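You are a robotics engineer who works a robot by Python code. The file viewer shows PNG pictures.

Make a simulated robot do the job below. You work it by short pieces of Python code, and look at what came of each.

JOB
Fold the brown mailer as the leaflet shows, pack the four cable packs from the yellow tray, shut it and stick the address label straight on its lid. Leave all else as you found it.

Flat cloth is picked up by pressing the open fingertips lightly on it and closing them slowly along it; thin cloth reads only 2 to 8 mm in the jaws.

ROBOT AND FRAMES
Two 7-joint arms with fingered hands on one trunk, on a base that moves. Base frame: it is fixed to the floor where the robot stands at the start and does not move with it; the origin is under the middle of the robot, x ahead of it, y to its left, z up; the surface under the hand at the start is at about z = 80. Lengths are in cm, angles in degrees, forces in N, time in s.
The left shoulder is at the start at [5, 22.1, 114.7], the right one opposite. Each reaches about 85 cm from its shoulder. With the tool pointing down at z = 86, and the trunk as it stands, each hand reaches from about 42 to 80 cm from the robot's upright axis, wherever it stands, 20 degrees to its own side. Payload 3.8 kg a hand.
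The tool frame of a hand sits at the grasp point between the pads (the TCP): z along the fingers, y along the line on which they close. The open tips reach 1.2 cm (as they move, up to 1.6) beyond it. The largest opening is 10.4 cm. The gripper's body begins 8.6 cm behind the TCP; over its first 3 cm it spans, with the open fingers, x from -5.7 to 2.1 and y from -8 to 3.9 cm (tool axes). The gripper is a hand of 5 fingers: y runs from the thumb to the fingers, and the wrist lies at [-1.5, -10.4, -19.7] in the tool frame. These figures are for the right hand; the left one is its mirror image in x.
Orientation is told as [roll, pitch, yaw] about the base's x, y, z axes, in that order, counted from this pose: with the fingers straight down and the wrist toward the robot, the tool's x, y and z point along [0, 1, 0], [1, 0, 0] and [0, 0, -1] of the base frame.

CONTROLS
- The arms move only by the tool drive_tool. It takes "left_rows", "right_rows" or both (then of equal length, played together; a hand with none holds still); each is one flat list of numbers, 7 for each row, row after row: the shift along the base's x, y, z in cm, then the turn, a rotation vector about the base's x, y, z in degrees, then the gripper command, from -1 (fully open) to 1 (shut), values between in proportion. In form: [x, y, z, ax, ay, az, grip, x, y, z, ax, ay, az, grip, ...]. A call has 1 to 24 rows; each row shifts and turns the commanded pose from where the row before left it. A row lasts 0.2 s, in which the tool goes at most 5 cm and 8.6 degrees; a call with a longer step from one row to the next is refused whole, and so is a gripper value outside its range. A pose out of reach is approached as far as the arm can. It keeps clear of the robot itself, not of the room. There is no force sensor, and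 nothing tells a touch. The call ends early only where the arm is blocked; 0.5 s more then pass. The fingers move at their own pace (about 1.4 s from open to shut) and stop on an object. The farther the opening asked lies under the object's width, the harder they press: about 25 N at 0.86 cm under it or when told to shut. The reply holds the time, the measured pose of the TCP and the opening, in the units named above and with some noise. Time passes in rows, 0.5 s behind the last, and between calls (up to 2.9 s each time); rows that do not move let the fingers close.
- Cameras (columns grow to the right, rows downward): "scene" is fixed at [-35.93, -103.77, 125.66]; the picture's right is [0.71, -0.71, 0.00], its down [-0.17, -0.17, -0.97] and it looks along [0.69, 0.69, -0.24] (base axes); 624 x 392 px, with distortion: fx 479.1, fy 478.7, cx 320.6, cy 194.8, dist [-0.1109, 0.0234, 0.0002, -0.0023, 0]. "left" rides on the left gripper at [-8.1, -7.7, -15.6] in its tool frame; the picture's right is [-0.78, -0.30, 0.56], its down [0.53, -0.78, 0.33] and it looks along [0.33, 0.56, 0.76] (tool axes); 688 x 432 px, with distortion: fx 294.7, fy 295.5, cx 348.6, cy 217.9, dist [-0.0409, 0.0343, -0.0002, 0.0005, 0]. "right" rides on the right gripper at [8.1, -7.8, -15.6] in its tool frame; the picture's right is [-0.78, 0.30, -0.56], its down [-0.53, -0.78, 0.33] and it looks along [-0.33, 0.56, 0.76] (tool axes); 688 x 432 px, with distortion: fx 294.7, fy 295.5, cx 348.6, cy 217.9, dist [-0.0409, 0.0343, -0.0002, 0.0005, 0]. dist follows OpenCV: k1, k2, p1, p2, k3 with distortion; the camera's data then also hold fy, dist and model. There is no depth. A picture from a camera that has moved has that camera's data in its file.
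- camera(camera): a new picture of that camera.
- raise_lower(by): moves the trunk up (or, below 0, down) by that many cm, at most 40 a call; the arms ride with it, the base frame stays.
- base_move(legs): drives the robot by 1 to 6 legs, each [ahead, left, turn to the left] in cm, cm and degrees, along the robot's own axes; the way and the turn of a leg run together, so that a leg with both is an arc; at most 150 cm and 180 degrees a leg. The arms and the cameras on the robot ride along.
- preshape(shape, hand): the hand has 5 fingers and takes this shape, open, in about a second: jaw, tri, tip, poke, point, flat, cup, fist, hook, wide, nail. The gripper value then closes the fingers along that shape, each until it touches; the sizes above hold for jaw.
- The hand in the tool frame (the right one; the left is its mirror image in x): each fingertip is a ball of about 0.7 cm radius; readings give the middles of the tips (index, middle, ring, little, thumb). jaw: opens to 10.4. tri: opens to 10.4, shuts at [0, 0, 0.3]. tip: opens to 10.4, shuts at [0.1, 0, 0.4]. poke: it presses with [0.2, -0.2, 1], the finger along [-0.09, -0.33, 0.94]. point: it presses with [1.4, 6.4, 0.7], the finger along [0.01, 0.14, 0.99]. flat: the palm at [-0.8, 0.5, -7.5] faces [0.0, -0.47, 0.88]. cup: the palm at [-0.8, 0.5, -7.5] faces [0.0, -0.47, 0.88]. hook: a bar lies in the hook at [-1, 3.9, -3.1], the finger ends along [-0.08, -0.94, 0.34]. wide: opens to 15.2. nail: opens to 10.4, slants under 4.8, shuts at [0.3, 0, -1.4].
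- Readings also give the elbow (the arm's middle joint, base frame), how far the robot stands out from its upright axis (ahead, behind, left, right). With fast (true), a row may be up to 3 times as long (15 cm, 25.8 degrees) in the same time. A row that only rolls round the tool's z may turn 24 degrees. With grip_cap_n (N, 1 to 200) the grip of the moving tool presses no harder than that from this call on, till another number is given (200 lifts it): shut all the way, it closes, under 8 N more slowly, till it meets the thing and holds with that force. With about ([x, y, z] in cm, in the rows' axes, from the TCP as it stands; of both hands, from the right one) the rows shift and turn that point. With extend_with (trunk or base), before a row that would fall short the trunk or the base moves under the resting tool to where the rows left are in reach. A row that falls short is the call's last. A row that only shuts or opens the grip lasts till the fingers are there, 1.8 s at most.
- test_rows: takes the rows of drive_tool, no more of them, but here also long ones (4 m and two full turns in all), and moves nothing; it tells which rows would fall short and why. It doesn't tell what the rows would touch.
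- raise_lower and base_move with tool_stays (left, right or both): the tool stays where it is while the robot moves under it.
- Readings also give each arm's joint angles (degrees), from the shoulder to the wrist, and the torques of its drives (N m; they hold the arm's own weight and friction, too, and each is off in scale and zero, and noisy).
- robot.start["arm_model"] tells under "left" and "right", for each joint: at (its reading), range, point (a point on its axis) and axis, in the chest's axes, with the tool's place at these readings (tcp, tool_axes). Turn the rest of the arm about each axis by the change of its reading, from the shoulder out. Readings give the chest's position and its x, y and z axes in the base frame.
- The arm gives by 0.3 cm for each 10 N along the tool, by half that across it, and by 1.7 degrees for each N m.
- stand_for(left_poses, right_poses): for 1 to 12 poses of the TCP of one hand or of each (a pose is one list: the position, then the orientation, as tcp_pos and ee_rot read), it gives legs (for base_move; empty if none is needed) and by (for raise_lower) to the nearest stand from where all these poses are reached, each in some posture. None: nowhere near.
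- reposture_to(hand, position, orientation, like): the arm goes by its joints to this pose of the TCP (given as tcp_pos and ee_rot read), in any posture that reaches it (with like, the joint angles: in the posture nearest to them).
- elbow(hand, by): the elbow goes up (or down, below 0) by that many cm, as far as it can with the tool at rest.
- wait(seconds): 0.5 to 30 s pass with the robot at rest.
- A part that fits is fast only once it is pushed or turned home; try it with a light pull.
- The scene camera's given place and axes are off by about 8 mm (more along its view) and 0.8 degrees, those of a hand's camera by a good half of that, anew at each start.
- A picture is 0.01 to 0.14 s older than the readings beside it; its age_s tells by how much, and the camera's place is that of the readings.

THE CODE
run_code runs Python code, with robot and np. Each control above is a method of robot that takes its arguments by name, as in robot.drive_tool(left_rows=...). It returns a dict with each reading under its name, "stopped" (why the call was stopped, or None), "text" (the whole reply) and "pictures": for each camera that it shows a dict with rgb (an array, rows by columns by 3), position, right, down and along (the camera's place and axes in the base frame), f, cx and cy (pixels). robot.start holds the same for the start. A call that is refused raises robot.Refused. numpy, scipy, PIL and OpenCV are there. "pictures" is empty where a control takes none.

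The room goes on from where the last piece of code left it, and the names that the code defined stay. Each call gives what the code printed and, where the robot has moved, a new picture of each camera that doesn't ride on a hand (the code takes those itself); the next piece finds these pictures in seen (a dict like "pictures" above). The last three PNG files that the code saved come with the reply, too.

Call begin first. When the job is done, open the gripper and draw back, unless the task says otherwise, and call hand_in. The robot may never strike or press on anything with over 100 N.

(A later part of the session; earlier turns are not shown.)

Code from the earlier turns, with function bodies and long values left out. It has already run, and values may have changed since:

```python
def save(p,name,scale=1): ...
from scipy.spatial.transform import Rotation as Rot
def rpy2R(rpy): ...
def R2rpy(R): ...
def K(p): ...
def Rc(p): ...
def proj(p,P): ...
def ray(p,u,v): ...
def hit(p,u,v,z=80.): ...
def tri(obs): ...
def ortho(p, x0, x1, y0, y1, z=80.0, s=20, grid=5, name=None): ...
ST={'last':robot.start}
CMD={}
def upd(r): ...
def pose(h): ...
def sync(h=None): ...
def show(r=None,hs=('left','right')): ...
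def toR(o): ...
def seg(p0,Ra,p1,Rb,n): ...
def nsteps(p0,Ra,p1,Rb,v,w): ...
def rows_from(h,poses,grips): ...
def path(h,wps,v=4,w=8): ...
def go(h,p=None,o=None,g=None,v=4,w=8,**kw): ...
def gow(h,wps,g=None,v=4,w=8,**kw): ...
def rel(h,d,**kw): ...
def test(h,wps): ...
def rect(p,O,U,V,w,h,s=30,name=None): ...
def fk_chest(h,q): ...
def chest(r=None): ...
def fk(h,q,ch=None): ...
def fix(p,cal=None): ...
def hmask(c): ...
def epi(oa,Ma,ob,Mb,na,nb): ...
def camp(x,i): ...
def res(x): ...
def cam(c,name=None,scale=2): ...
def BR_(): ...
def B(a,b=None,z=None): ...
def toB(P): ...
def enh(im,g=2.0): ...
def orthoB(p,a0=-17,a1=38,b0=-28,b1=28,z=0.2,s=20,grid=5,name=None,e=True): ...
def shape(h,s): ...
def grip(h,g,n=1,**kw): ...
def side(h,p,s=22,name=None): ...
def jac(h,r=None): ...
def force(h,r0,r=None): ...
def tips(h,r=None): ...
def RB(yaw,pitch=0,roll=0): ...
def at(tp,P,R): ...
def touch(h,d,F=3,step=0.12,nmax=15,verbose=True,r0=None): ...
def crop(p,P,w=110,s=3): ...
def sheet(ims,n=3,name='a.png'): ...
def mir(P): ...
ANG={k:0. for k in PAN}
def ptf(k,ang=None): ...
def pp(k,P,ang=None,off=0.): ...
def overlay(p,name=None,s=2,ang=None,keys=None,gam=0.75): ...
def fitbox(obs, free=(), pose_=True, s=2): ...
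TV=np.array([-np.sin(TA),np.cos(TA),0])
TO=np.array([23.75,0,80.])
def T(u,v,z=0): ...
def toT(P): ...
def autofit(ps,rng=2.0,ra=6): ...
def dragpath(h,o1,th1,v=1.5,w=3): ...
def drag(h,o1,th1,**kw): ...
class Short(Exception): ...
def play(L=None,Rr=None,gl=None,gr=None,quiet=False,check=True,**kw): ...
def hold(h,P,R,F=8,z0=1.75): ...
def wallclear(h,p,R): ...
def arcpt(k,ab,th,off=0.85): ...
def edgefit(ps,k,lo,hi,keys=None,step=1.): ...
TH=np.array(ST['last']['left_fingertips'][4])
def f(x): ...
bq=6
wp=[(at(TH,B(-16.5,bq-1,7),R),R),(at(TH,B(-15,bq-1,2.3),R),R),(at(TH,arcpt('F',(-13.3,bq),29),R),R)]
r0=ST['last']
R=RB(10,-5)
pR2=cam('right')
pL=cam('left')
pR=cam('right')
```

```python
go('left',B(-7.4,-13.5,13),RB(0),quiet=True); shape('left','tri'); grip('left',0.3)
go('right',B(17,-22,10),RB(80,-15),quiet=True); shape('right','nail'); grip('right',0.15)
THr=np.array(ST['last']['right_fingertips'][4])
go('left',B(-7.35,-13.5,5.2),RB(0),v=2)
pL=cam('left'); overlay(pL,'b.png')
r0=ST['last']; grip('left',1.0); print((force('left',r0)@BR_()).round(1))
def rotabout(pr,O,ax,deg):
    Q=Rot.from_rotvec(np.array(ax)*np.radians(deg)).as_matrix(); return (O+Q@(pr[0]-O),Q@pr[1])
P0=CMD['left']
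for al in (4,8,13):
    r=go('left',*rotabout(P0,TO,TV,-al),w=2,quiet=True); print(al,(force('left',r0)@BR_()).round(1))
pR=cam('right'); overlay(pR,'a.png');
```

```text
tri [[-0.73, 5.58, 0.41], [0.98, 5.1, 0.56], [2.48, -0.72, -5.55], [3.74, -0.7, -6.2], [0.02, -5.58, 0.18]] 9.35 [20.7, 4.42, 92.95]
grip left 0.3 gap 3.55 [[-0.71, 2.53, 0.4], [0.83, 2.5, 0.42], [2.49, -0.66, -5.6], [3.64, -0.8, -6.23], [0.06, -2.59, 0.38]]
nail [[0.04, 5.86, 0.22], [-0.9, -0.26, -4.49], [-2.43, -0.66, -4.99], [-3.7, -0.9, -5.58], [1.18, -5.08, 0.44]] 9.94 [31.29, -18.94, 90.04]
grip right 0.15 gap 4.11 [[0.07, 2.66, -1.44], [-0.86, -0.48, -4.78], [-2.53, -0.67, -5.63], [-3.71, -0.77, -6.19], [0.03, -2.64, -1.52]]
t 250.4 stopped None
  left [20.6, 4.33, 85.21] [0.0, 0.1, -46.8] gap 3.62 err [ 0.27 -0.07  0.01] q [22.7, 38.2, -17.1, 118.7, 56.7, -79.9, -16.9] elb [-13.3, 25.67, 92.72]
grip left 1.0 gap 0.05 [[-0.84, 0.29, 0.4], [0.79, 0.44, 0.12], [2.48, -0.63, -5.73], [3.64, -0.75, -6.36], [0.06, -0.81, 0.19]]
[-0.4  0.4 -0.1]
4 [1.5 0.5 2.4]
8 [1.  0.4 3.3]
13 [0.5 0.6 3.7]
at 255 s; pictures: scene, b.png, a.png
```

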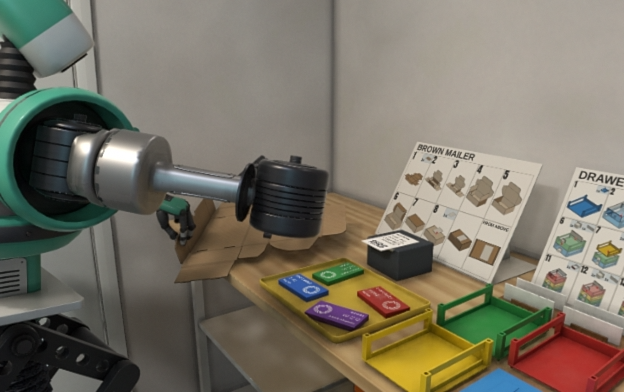

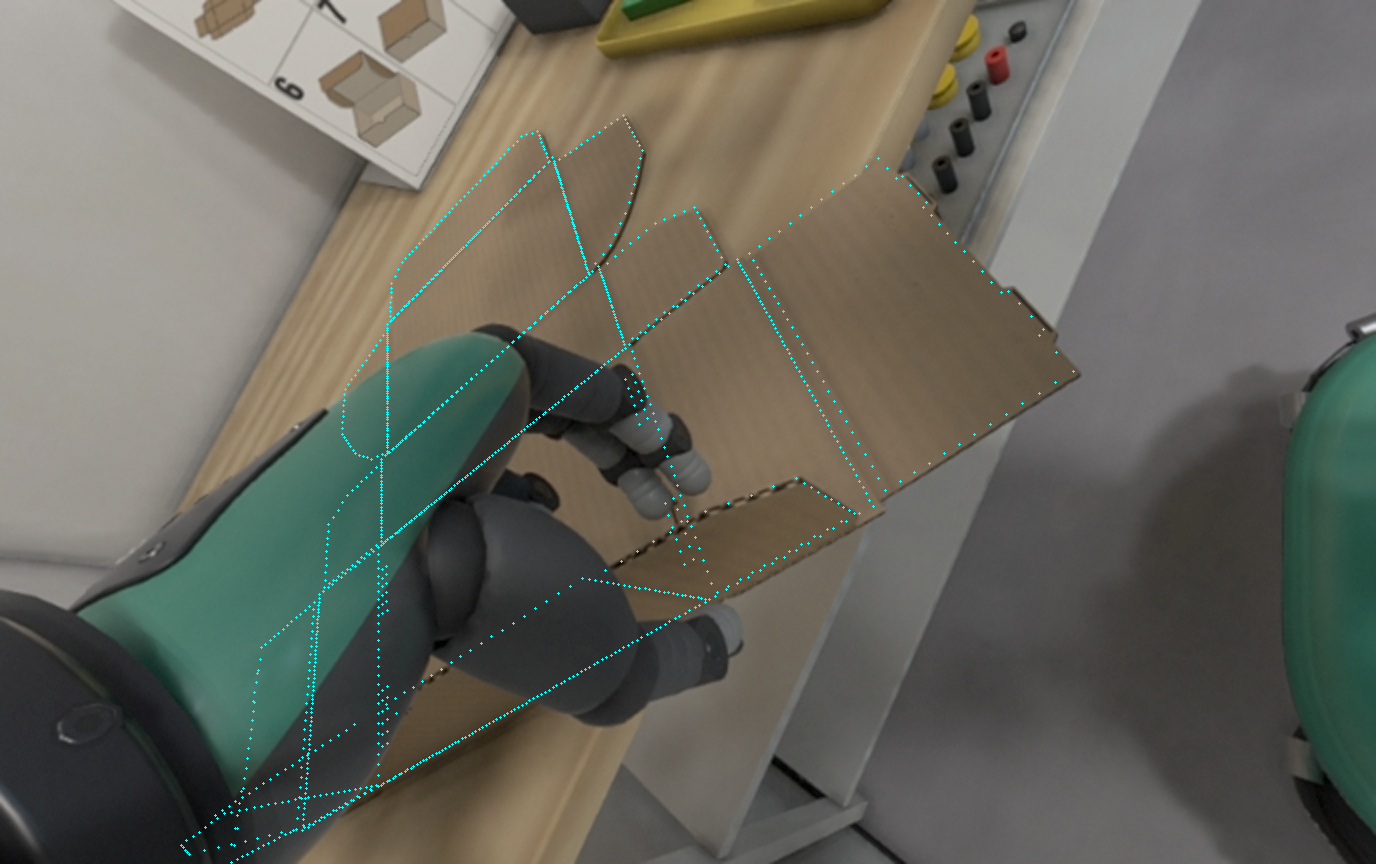

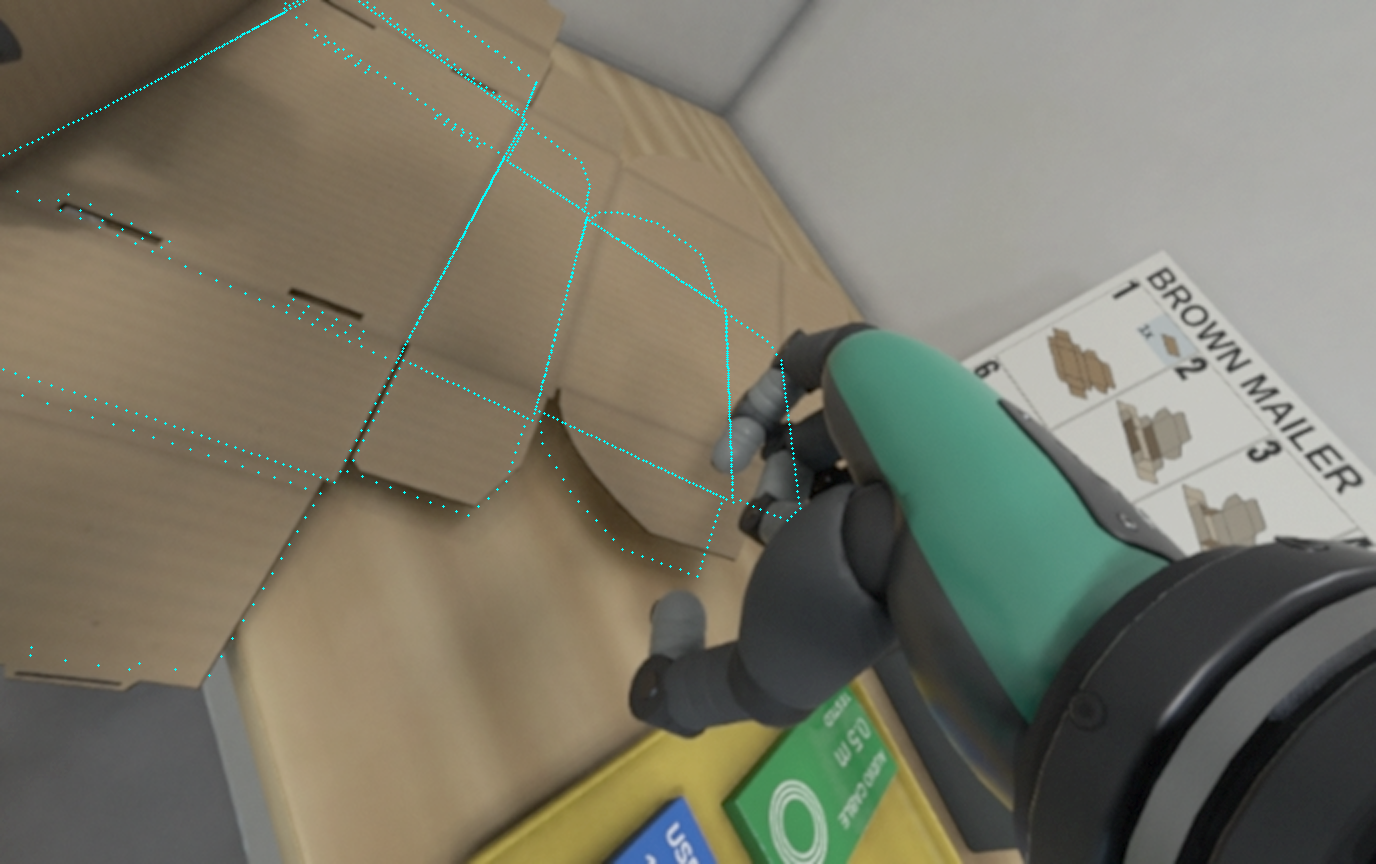

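```python
def onB(p,u,v,axis,val):
    o,d=ray(p,u/2,v/2); o=toB(o); d=d@BR_(); return (o+d*(val-o[axis])/d[axis]).round(2)
print(onB(pR,650,532,1,-16.7),onB(pR,735,558,1,-16.6))
r=go('left',*rotabout(P0,TO,TV,-15),w=2,quiet=True)
grip('right',-0.2); upd(robot.wait(seconds=1.0)); THr=np.array(ST['last']['right_fingertips'][4]); print(ST['last']['right_fingertips'])
R=RB(80,-33)
gow('right',[(at(THr,B(21,-19,6),R),R),(at(THr,B(21.5,-18.3,1.6),R),R)],v=2)
pR=cam('right'); overlay(pR,'a.png'); cam('left','b.png');
```

```text
[ 20.51 -16.7    2.63] [ 25.51 -16.6    3.17]
grip right -0.2 gap 6.18 [[0.0, 3.81, -0.3], [-0.79, -0.31, -4.77], [-2.53, -0.67, -5.63], [-3.65, -0.79, -6.23], [0.08, -3.94, -0.48]]
[[0.0, 3.81, -0.3], [-0.79, -0.31, -4.77], [-2.53, -0.67, -5.63], [-3.65, -0.79, -6.23], [0.08, -3.94, -0.48]]
t 259.6 stopped None
  right [39.88, -17.94, 83.28] [0.1, -32.6, 33.5] gap 6.2 err [ 0.2   0.03 -0.06] q [60.9, 46.1, -75.9, 94.3, 2.7, -20.5, 66.3] elb [3.42, -54.0, 102.15]
at 260 s; pictures: scene, a.png, b.png
```

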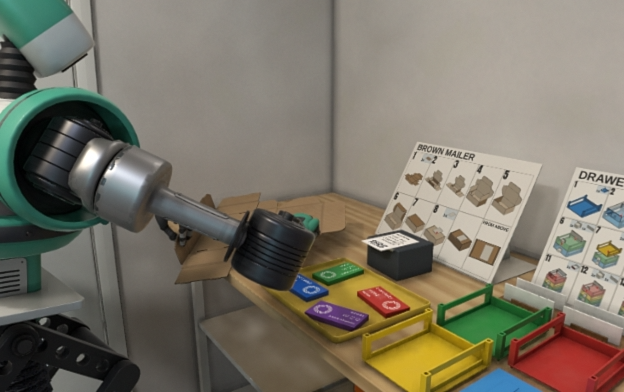

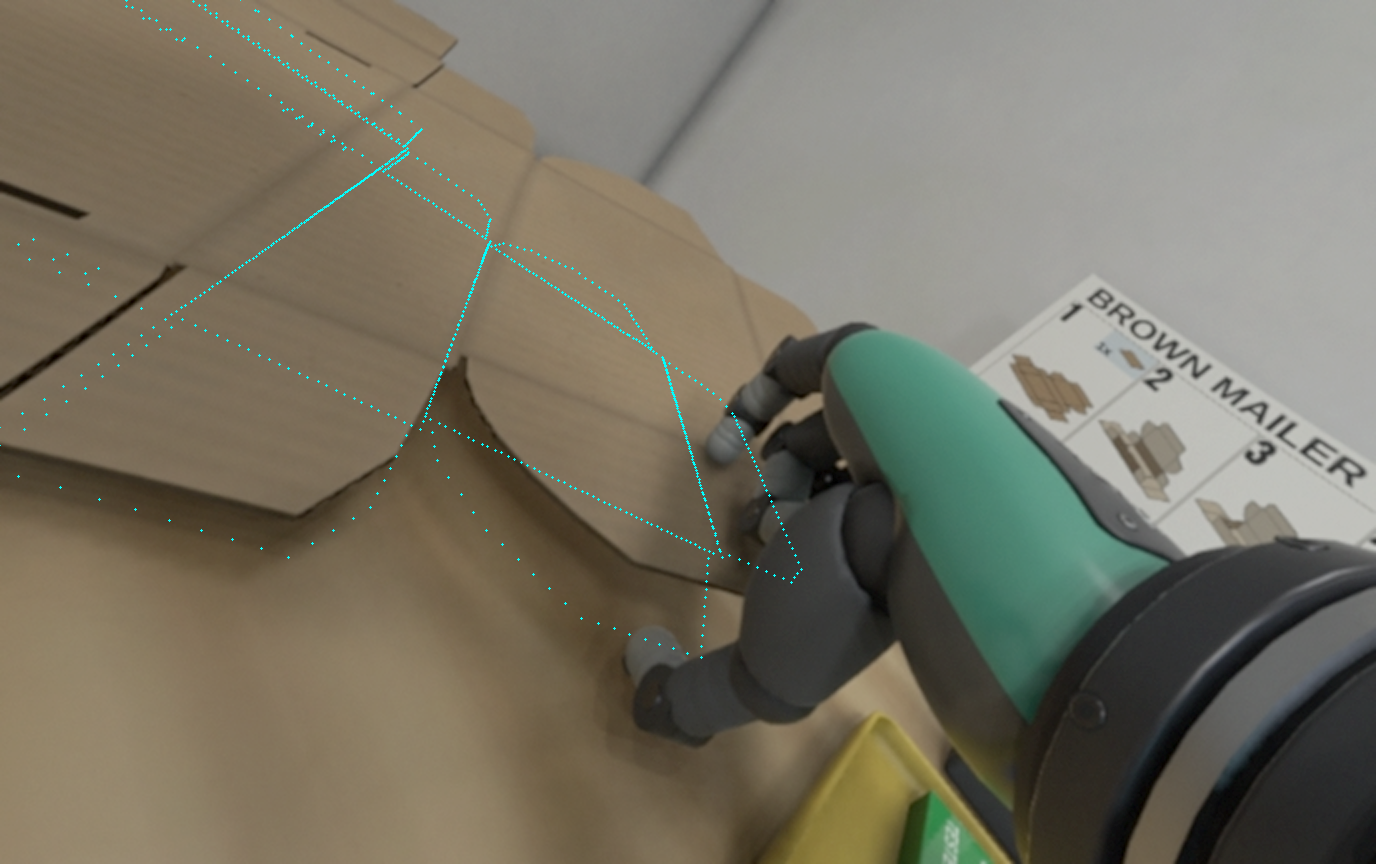

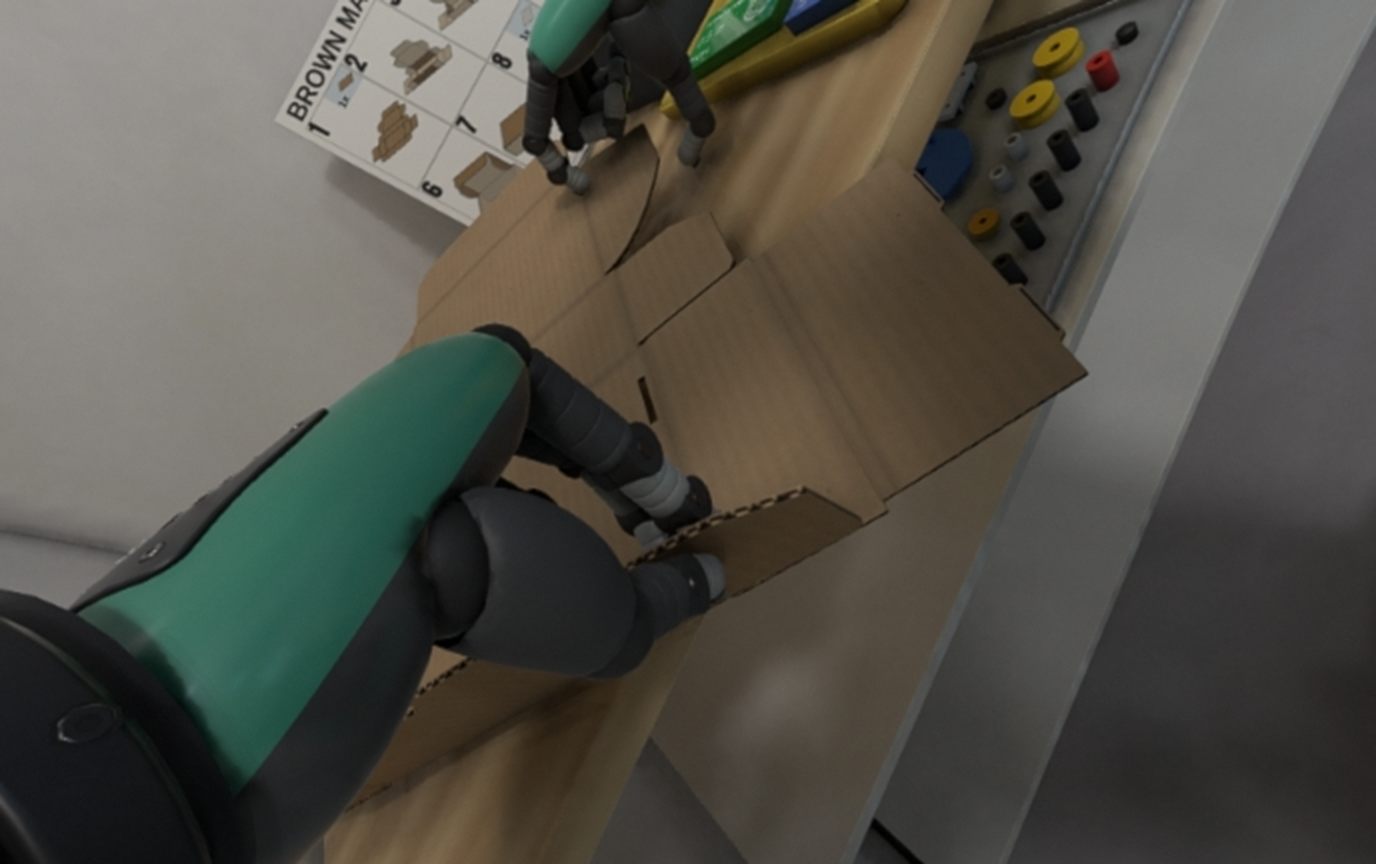

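```python
go('right',at(THr,B(22,-14.8,1.6),R),R,v=1.5,quiet=True)
r=go('left',*rotabout(P0,TO,TV,-5),w=2,quiet=True)
grip('left',0.3); rel('left',[0,0,7],quiet=True)
cam('right','b.png')
shape('left','jaw'); grip('left',0.0)
go('left',B(0.8,0,13),RB(0),quiet=True)
pL=cam('left'); overlay(pL,'a.png');
```

```text
grip left 0.3 gap 3.59 [[-0.91, 2.55, 0.42], [0.94, 2.54, 0.39], [2.44, -0.6, -5.57], [3.6, -0.81, -6.2], [0.05, -2.61, 0.36]]
jaw [[-0.61, 5.78, 0.3], [1.08, 5.81, 0.41], [2.8, 5.36, 0.25], [4.36, 4.84, -1.49], [0.03, -5.91, 0.16]] 10.14 [20.18, 4.38, 91.96]
grip left 0.0 gap 5.19 [[-0.59, 3.2, 0.42], [1.08, 3.41, 0.42], [2.69, 3.39, -0.03], [4.16, 3.52, -1.23], [0.02, -3.39, 0.29]]
at 269 s; pictures: scene, b.png, a.png
```

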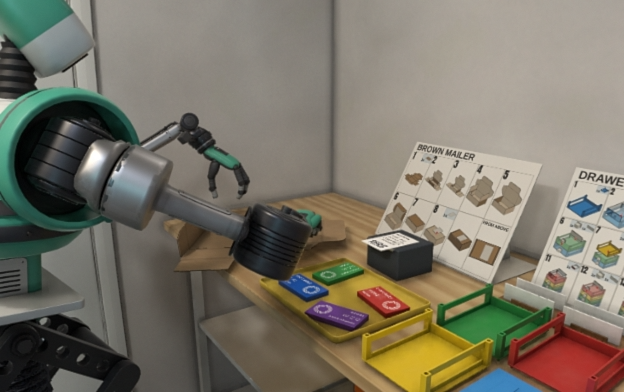

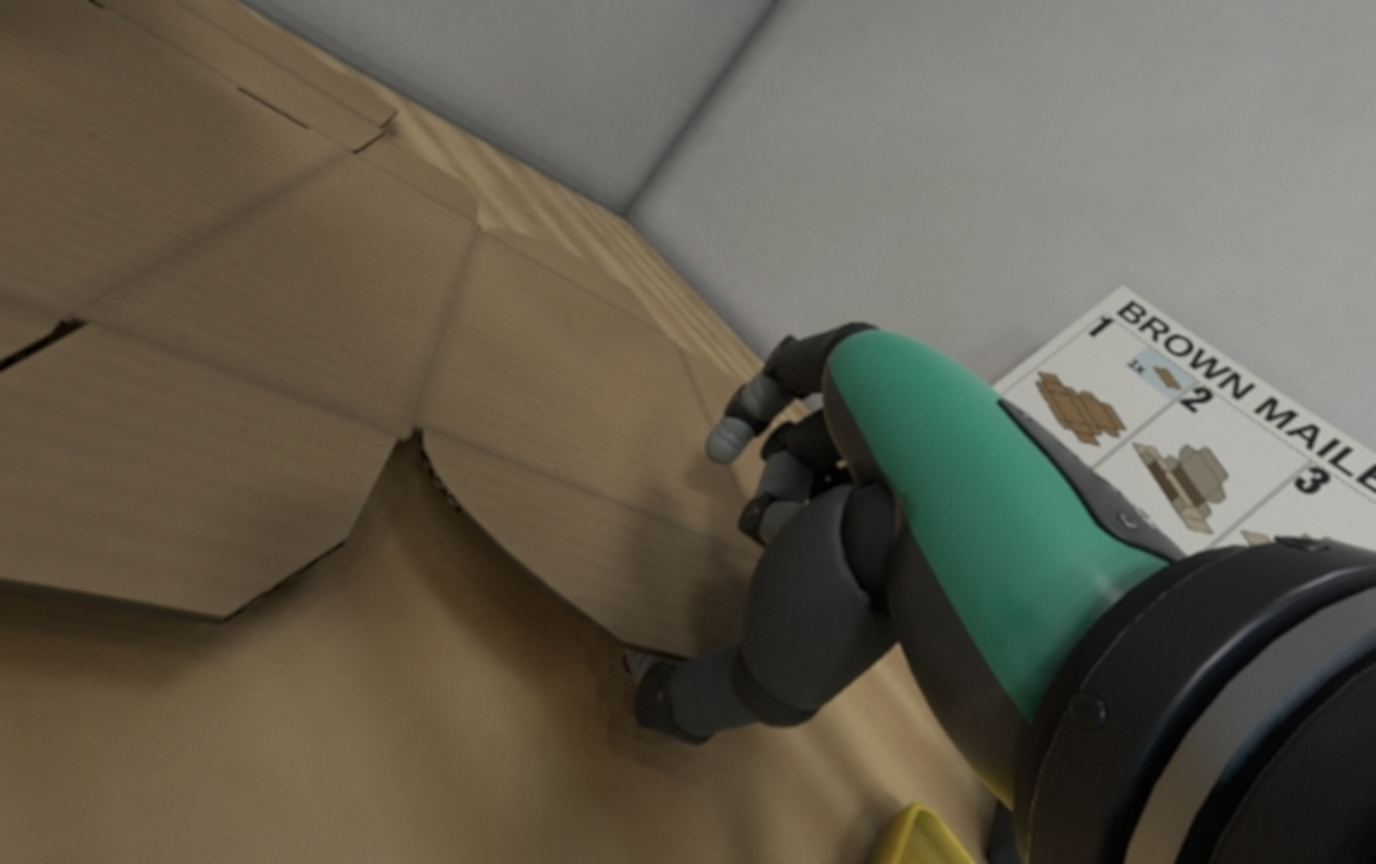

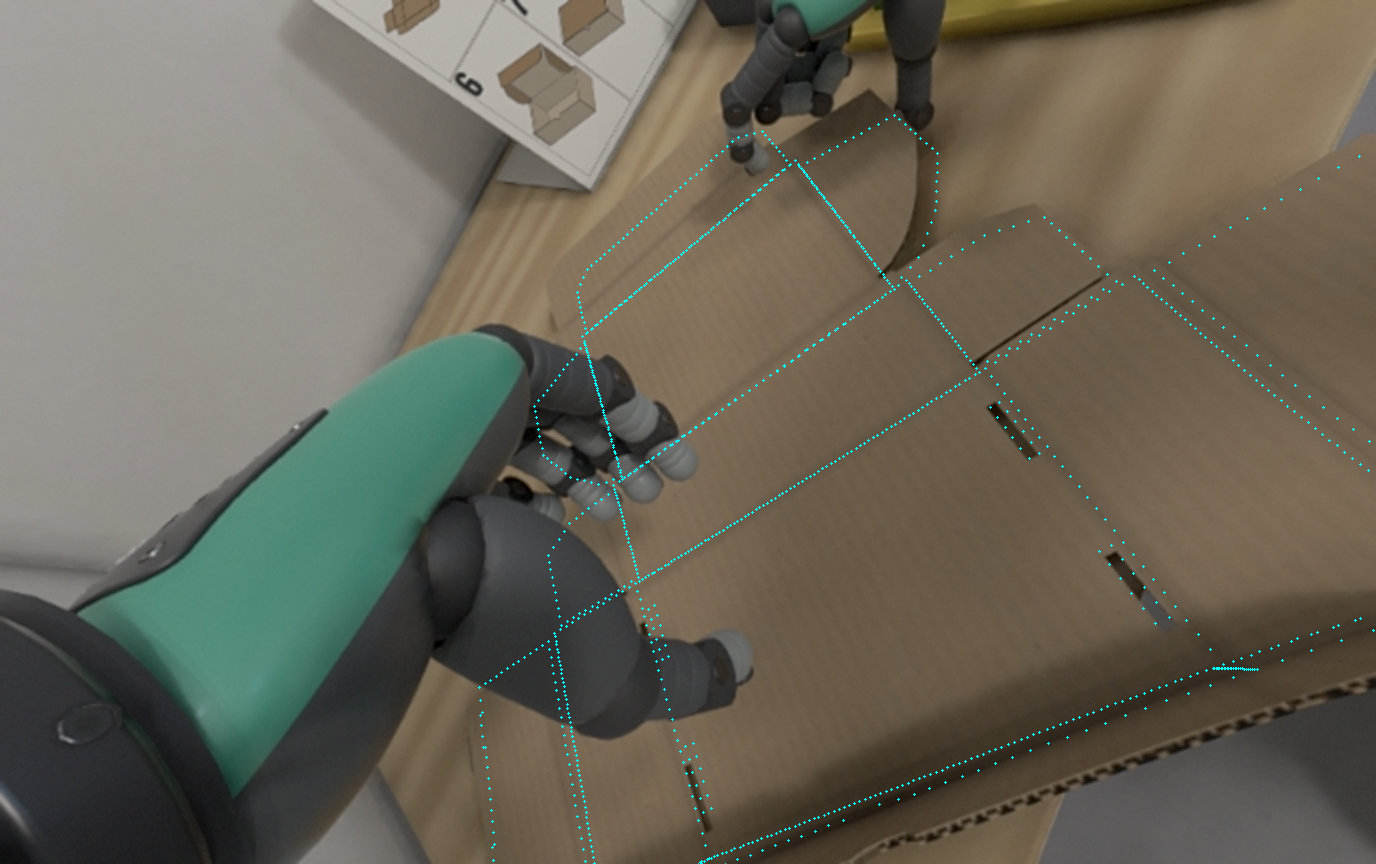

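```python
hold('left',B(1.0,-1,0),RB(0),F=12,z0=1.9)
pL=cam('left'); autofit([pL],rng=0.9,ra=3)
r0=ST['last']; Rr0=CMD['right'][1]; bb=BR_()[:,1]; print(toB(tips('right')[4]))
for th in (15,25,35,45,57):
    R=Rot.from_rotvec(-bb*np.radians((th-8)*0.75)).as_matrix()@Rr0
    r=go('right',at(THr,arcpt('K',(22,-14.8),th),R),R,v=1.5,quiet=True); print(th,(force('right',r0)@BR_()).round(1),(force('left',r0)@BR_()).round(1),r['right_joint angles'])
ANG['K']=48;ANG['lid']=11;ANG['DR']=11
pL=cam('left');pR=cam('right'); overlay(pL,'a.png');overlay(pR,'b.png');
```

```text
left holds [-1.3  2.1 14.9] [ 1.   -1.    0.65] [[4.4, -1.4, 1.1], [-2.2, -0.7, 1.1]]
box [ 34.69   8.92 -45.15] T [ 9.5 10.5  0. ] score 2.67
[ 22.52823652 -15.26137134   1.5793558 ]
15 [ 0.3 -2.1  0.5] [ 0.4  0.3 -1. ] [65.2, 39.2, -78.0, 88.9, 0.6, -23.8, 64.9]
25 [-0.3 -0.9 -0.5] [-1.  -1.7  0.7] [66.4, 39.6, -78.3, 94.1, -2.5, -30.2, 61.4]
35 [ 0.2 -1.5 -0.9] [-0.9 -1.1  0.5] [67.4, 39.3, -78.8, 99.5, -6.1, -37.9, 57.9]
45 [ 0.8 -0.1 -1.5] [ 0.4 -0.2 -0.4] [70.3, 38.1, -81.6, 103.5, -8.7, -44.6, 54.5]
57 [ 1.2  2.  -2. ] [ 0.1 -0.6 -0.2] [71.3, 35.6, -83.4, 107.2, -13.2, -52.1, 49.1]
at 278 s; pictures: scene, a.png, b.png
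```

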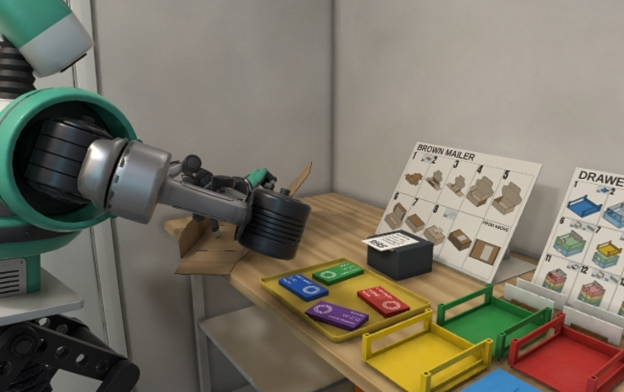

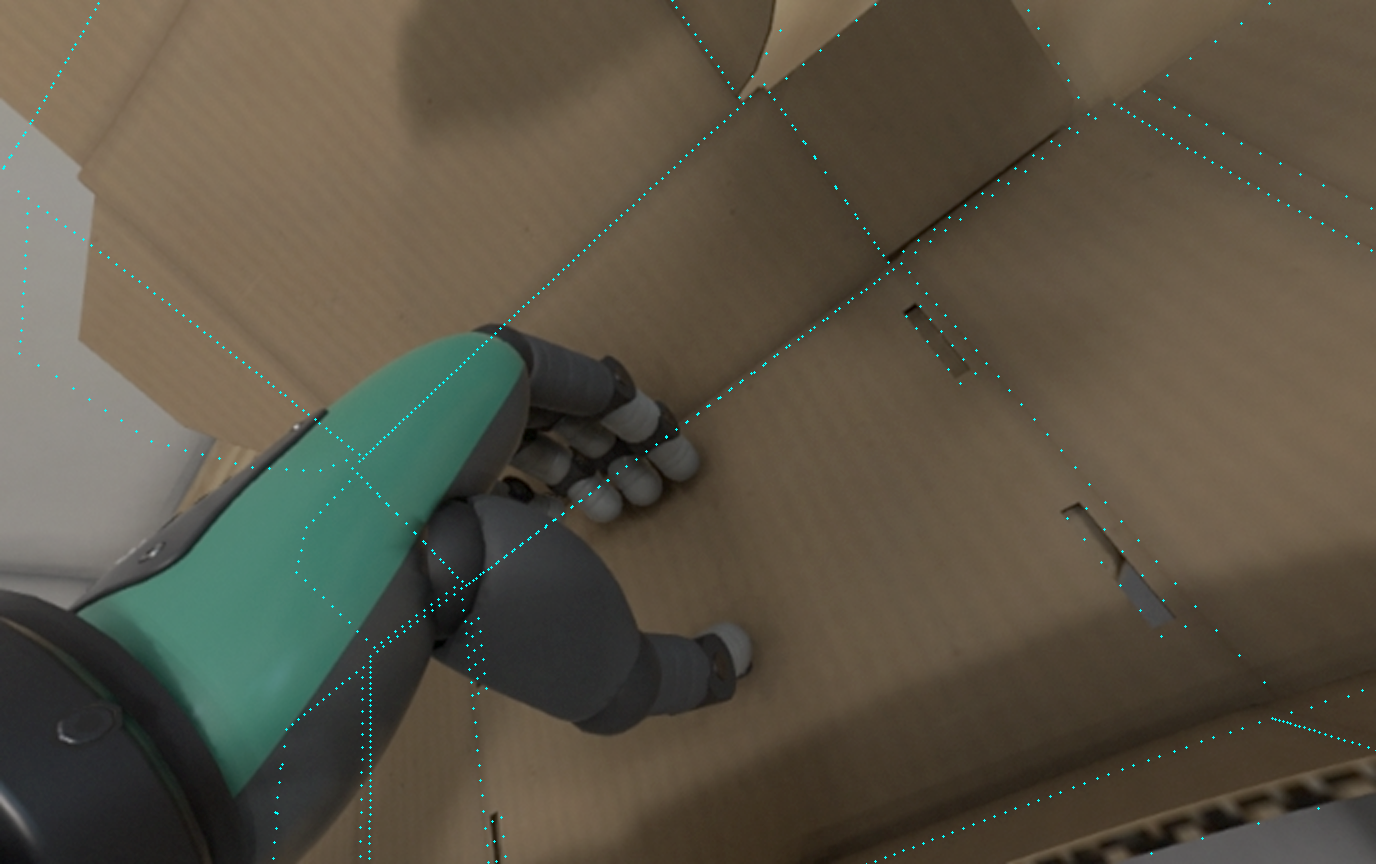

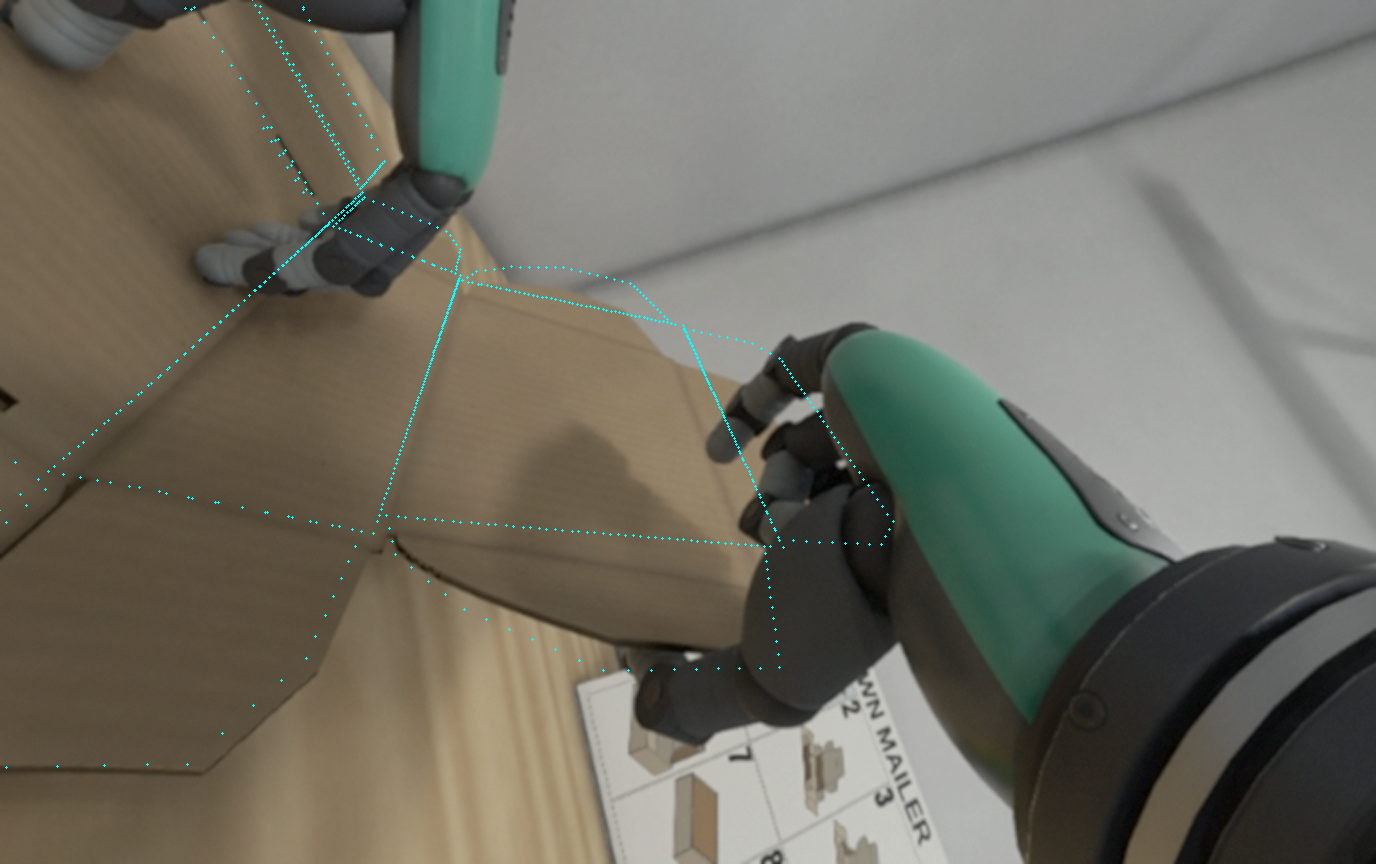

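```python
ANG['K']=43;ANG['lid']=0;ANG['DR']=0
wp=[]
for th in (45,35,25,17):
    R=Rot.from_rotvec(-bb*np.radians((th-8)*0.75)).as_matrix()@Rr0; wp.append((at(THr,arcpt('K',(22,-14.8),th),R),R))
wp.append((wp[-1][0]-bb*3+[0,0,0.5],None)); wp.append((wp[-1][0]-bb*7-BR_()[:,0]*6+[0,0,4],RB(75,-33)))
gow('right',wp,v=2)
ANG['K']=22
pR=cam('right'); pL=cam('left'); autofit([pL,pR],rng=0.6,ra=3); overlay(pR,'a.png');
```

```text
t 282.0 stopped None
  right [31.34, -17.62, 89.96] [0.1, -32.9, 29.9] gap 6.24 err [ 0.36 -0.04 -0.04] q [59.8, 56.4, -74.0, 121.2, 1.5, -40.4, 70.8] elb [0.21, -57.69, 104.06]
box [ 35.1    8.66 -45.63] T [ 9.9 10.3  0. ] score 5.09
at 282 s; pictures: scene, a.png
```

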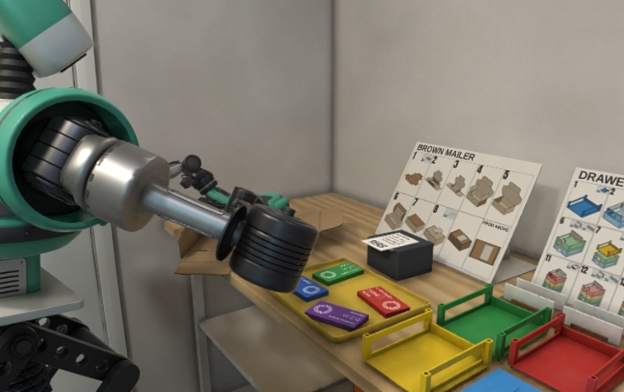

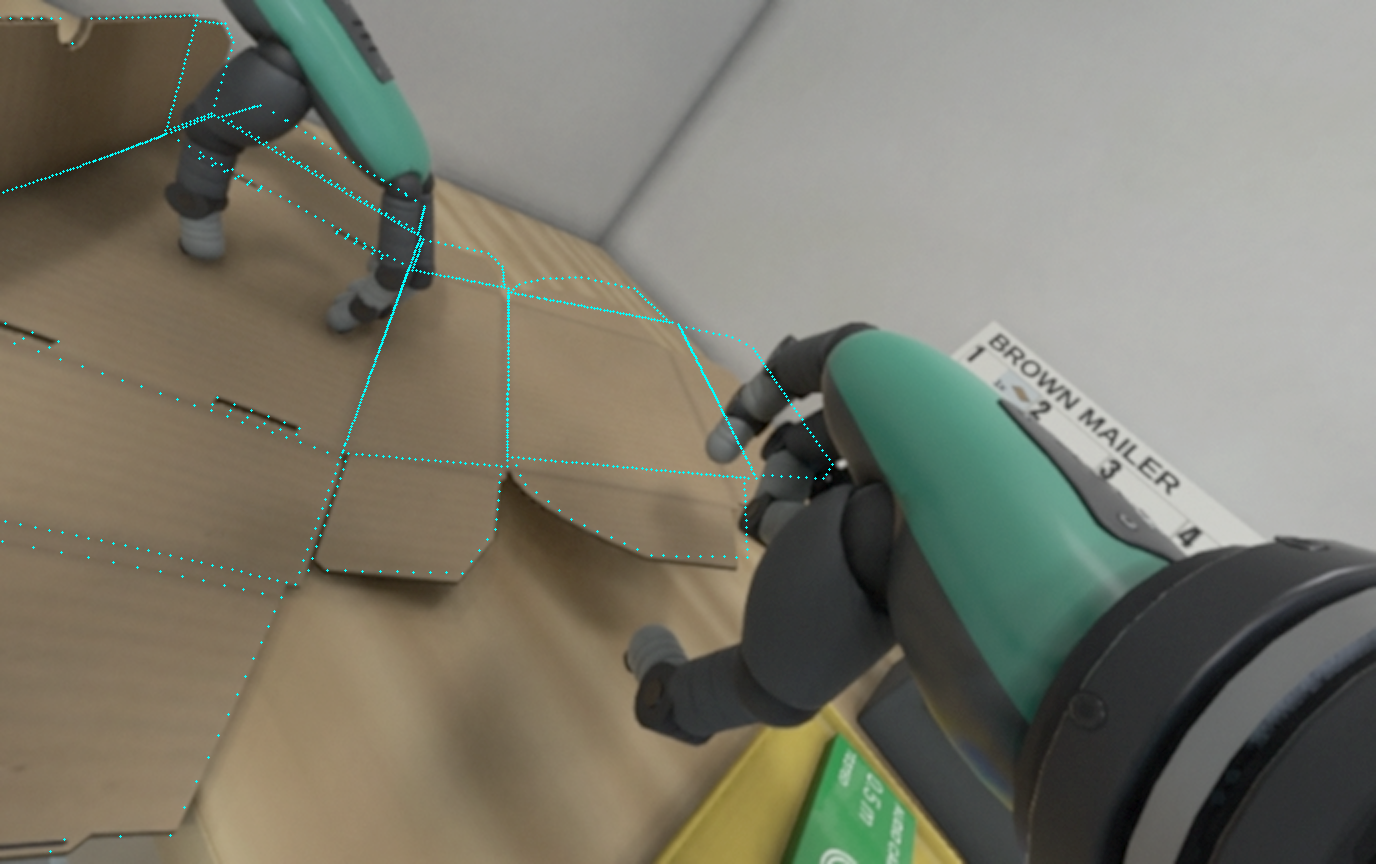

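```python
ANG['K']=18; ANG['DR']=8
Rr0=RB(90,-33); bb=BR_()[:,1]
def RK(th,k=0.75): return Rot.from_rotvec(-bb*np.radians(th*k)).as_matrix()@Rr0
R=RK(14)
p1_=at(THr,arcpt('K',(28.7,-8.3),15),R)
gow('right',[(p1_-bb*6+[0,0,7],R),(p1_-bb*4.5+[0,0,0.3],R)],v=3)
go('right',p1_,R,v=1.5,quiet=True)
pR=cam('right'); overlay(pR,'b.png'); r0=ST['last']
for th in (30,45,60):
    R=RK(th); r=go('right',at(THr,arcpt('K',(28.6,-8.3),th),R),R,v=2,quiet=True); print(th,(force('right',r0)@BR_()).round(1),(force('left',r0)@BR_()).round(1),r['right_joint angles'])
ANG['K']=48;ANG['lid']=15
pR=cam('right');overlay(pR,'a.png');
```

```text
t 284.4 stopped None
  right [48.23, -17.69, 86.76] [-12.3, -32.3, 50.8] gap 6.24 err [ 0.19  0.08 -0.18] q [84.3, 36.4, -98.2, 71.2, 38.5, -1.4, 35.3] elb [9.08, -49.14, 108.51]
30 [ 2.5  7.6 -3.8] [ 1.3  0.4 -1.3] [83.9, 30.2, -89.9, 72.2, 28.6, -14.2, 30.9]
45 [ 0.7  3.2 -2.2] [ 0.5  0.2 -0.6] [85.5, 31.0, -87.4, 83.8, 16.6, -27.3, 32.6]
60 [ 1.2  3.5 -2.8] [ 0.6  0.1 -0. ] [87.4, 28.5, -87.6, 91.9, 10.0, -39.9, 29.8]
at 289 s; pictures: scene, b.png, a.png
```

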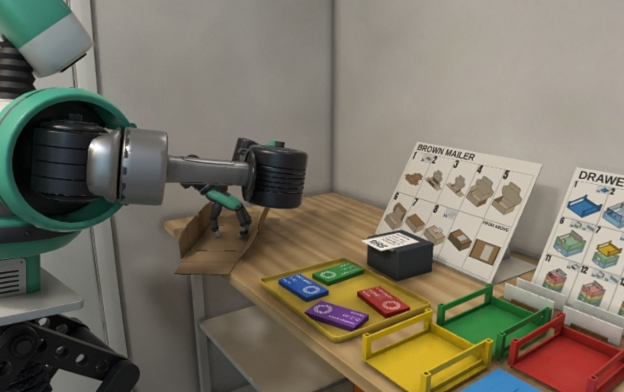

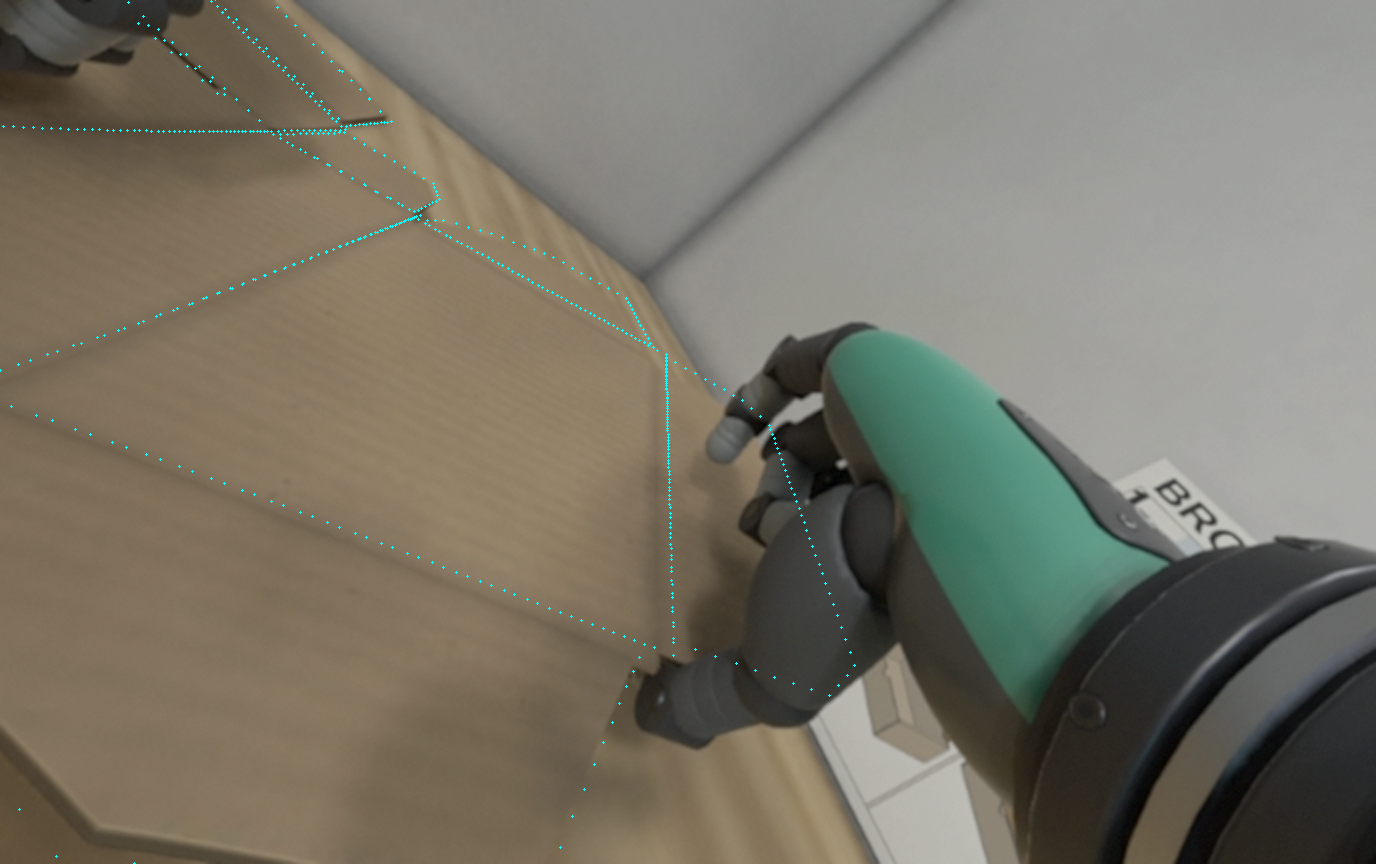

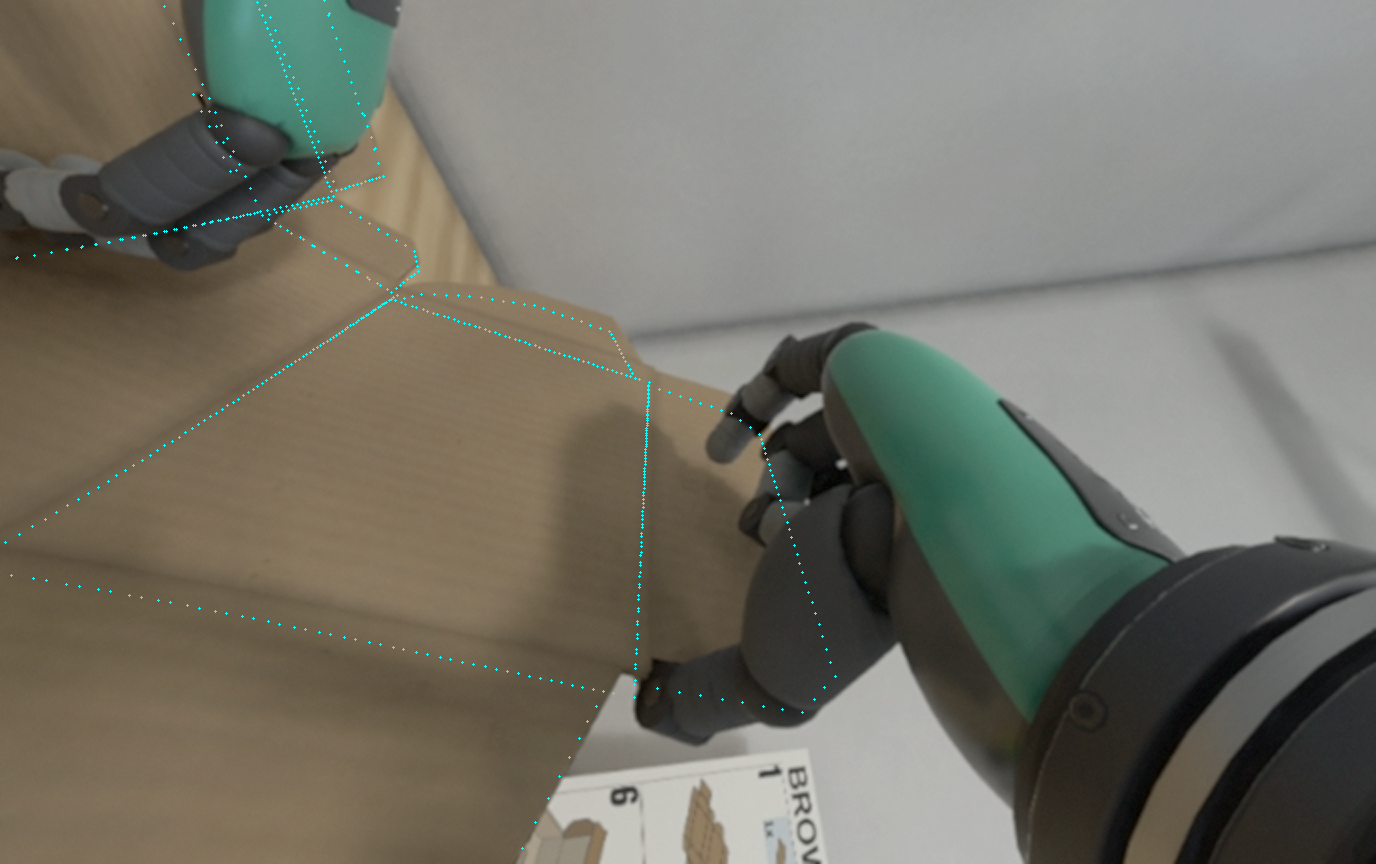

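```python
for th in (72,86):
    R=RK(th); r=go('right',at(THr,arcpt('K',(28.3,-8.4),th),R),R,v=2,quiet=True); print(th,(force('right',r0)@BR_()).round(1),(force('left',r0)@BR_()).round(1),r['right_joint angles'])
ANG['K']=70;ANG['lid']=23
pR=cam('right');overlay(pR,'b.png')
wp=[(at(THr,arcpt('K',(28.5,-8.4),th),RK(th)),RK(th)) for th in (75,62,50,42)]
wp.append((wp[-1][0]-bb*8,None)); wp.append((wp[-1][0]-bb*8,RB(80,-25)))
gow('right',wp,v=2.5)
ANG['K']=44;ANG['lid']=4
pR=cam('right');overlay(pR,'a.png');
```

```text
72 [ 1.4  5.6 -1. ] [ 0.4 -0.1 -0.4] [88.0, 24.1, -88.8, 96.2, 4.1, -49.9, 27.4]
86 [ 1.3  5.8 -1.3] [-0.2 -0.1 -0. ] [89.3, 17.5, -92.7, 98.6, -1.4, -60.2, 24.0]
t 295.7 stopped None
  right [36.24, -21.95, 95.21] [0.1, -24.9, 34.3] gap 6.21 err [ 0.13  0.21 -0.12] q [82.6, 60.3, -82.9, 111.6, 43.4, -32.7, 43.4] elb [1.85, -58.57, 110.61]
at 296 s; pictures: scene, b.png, a.png
```

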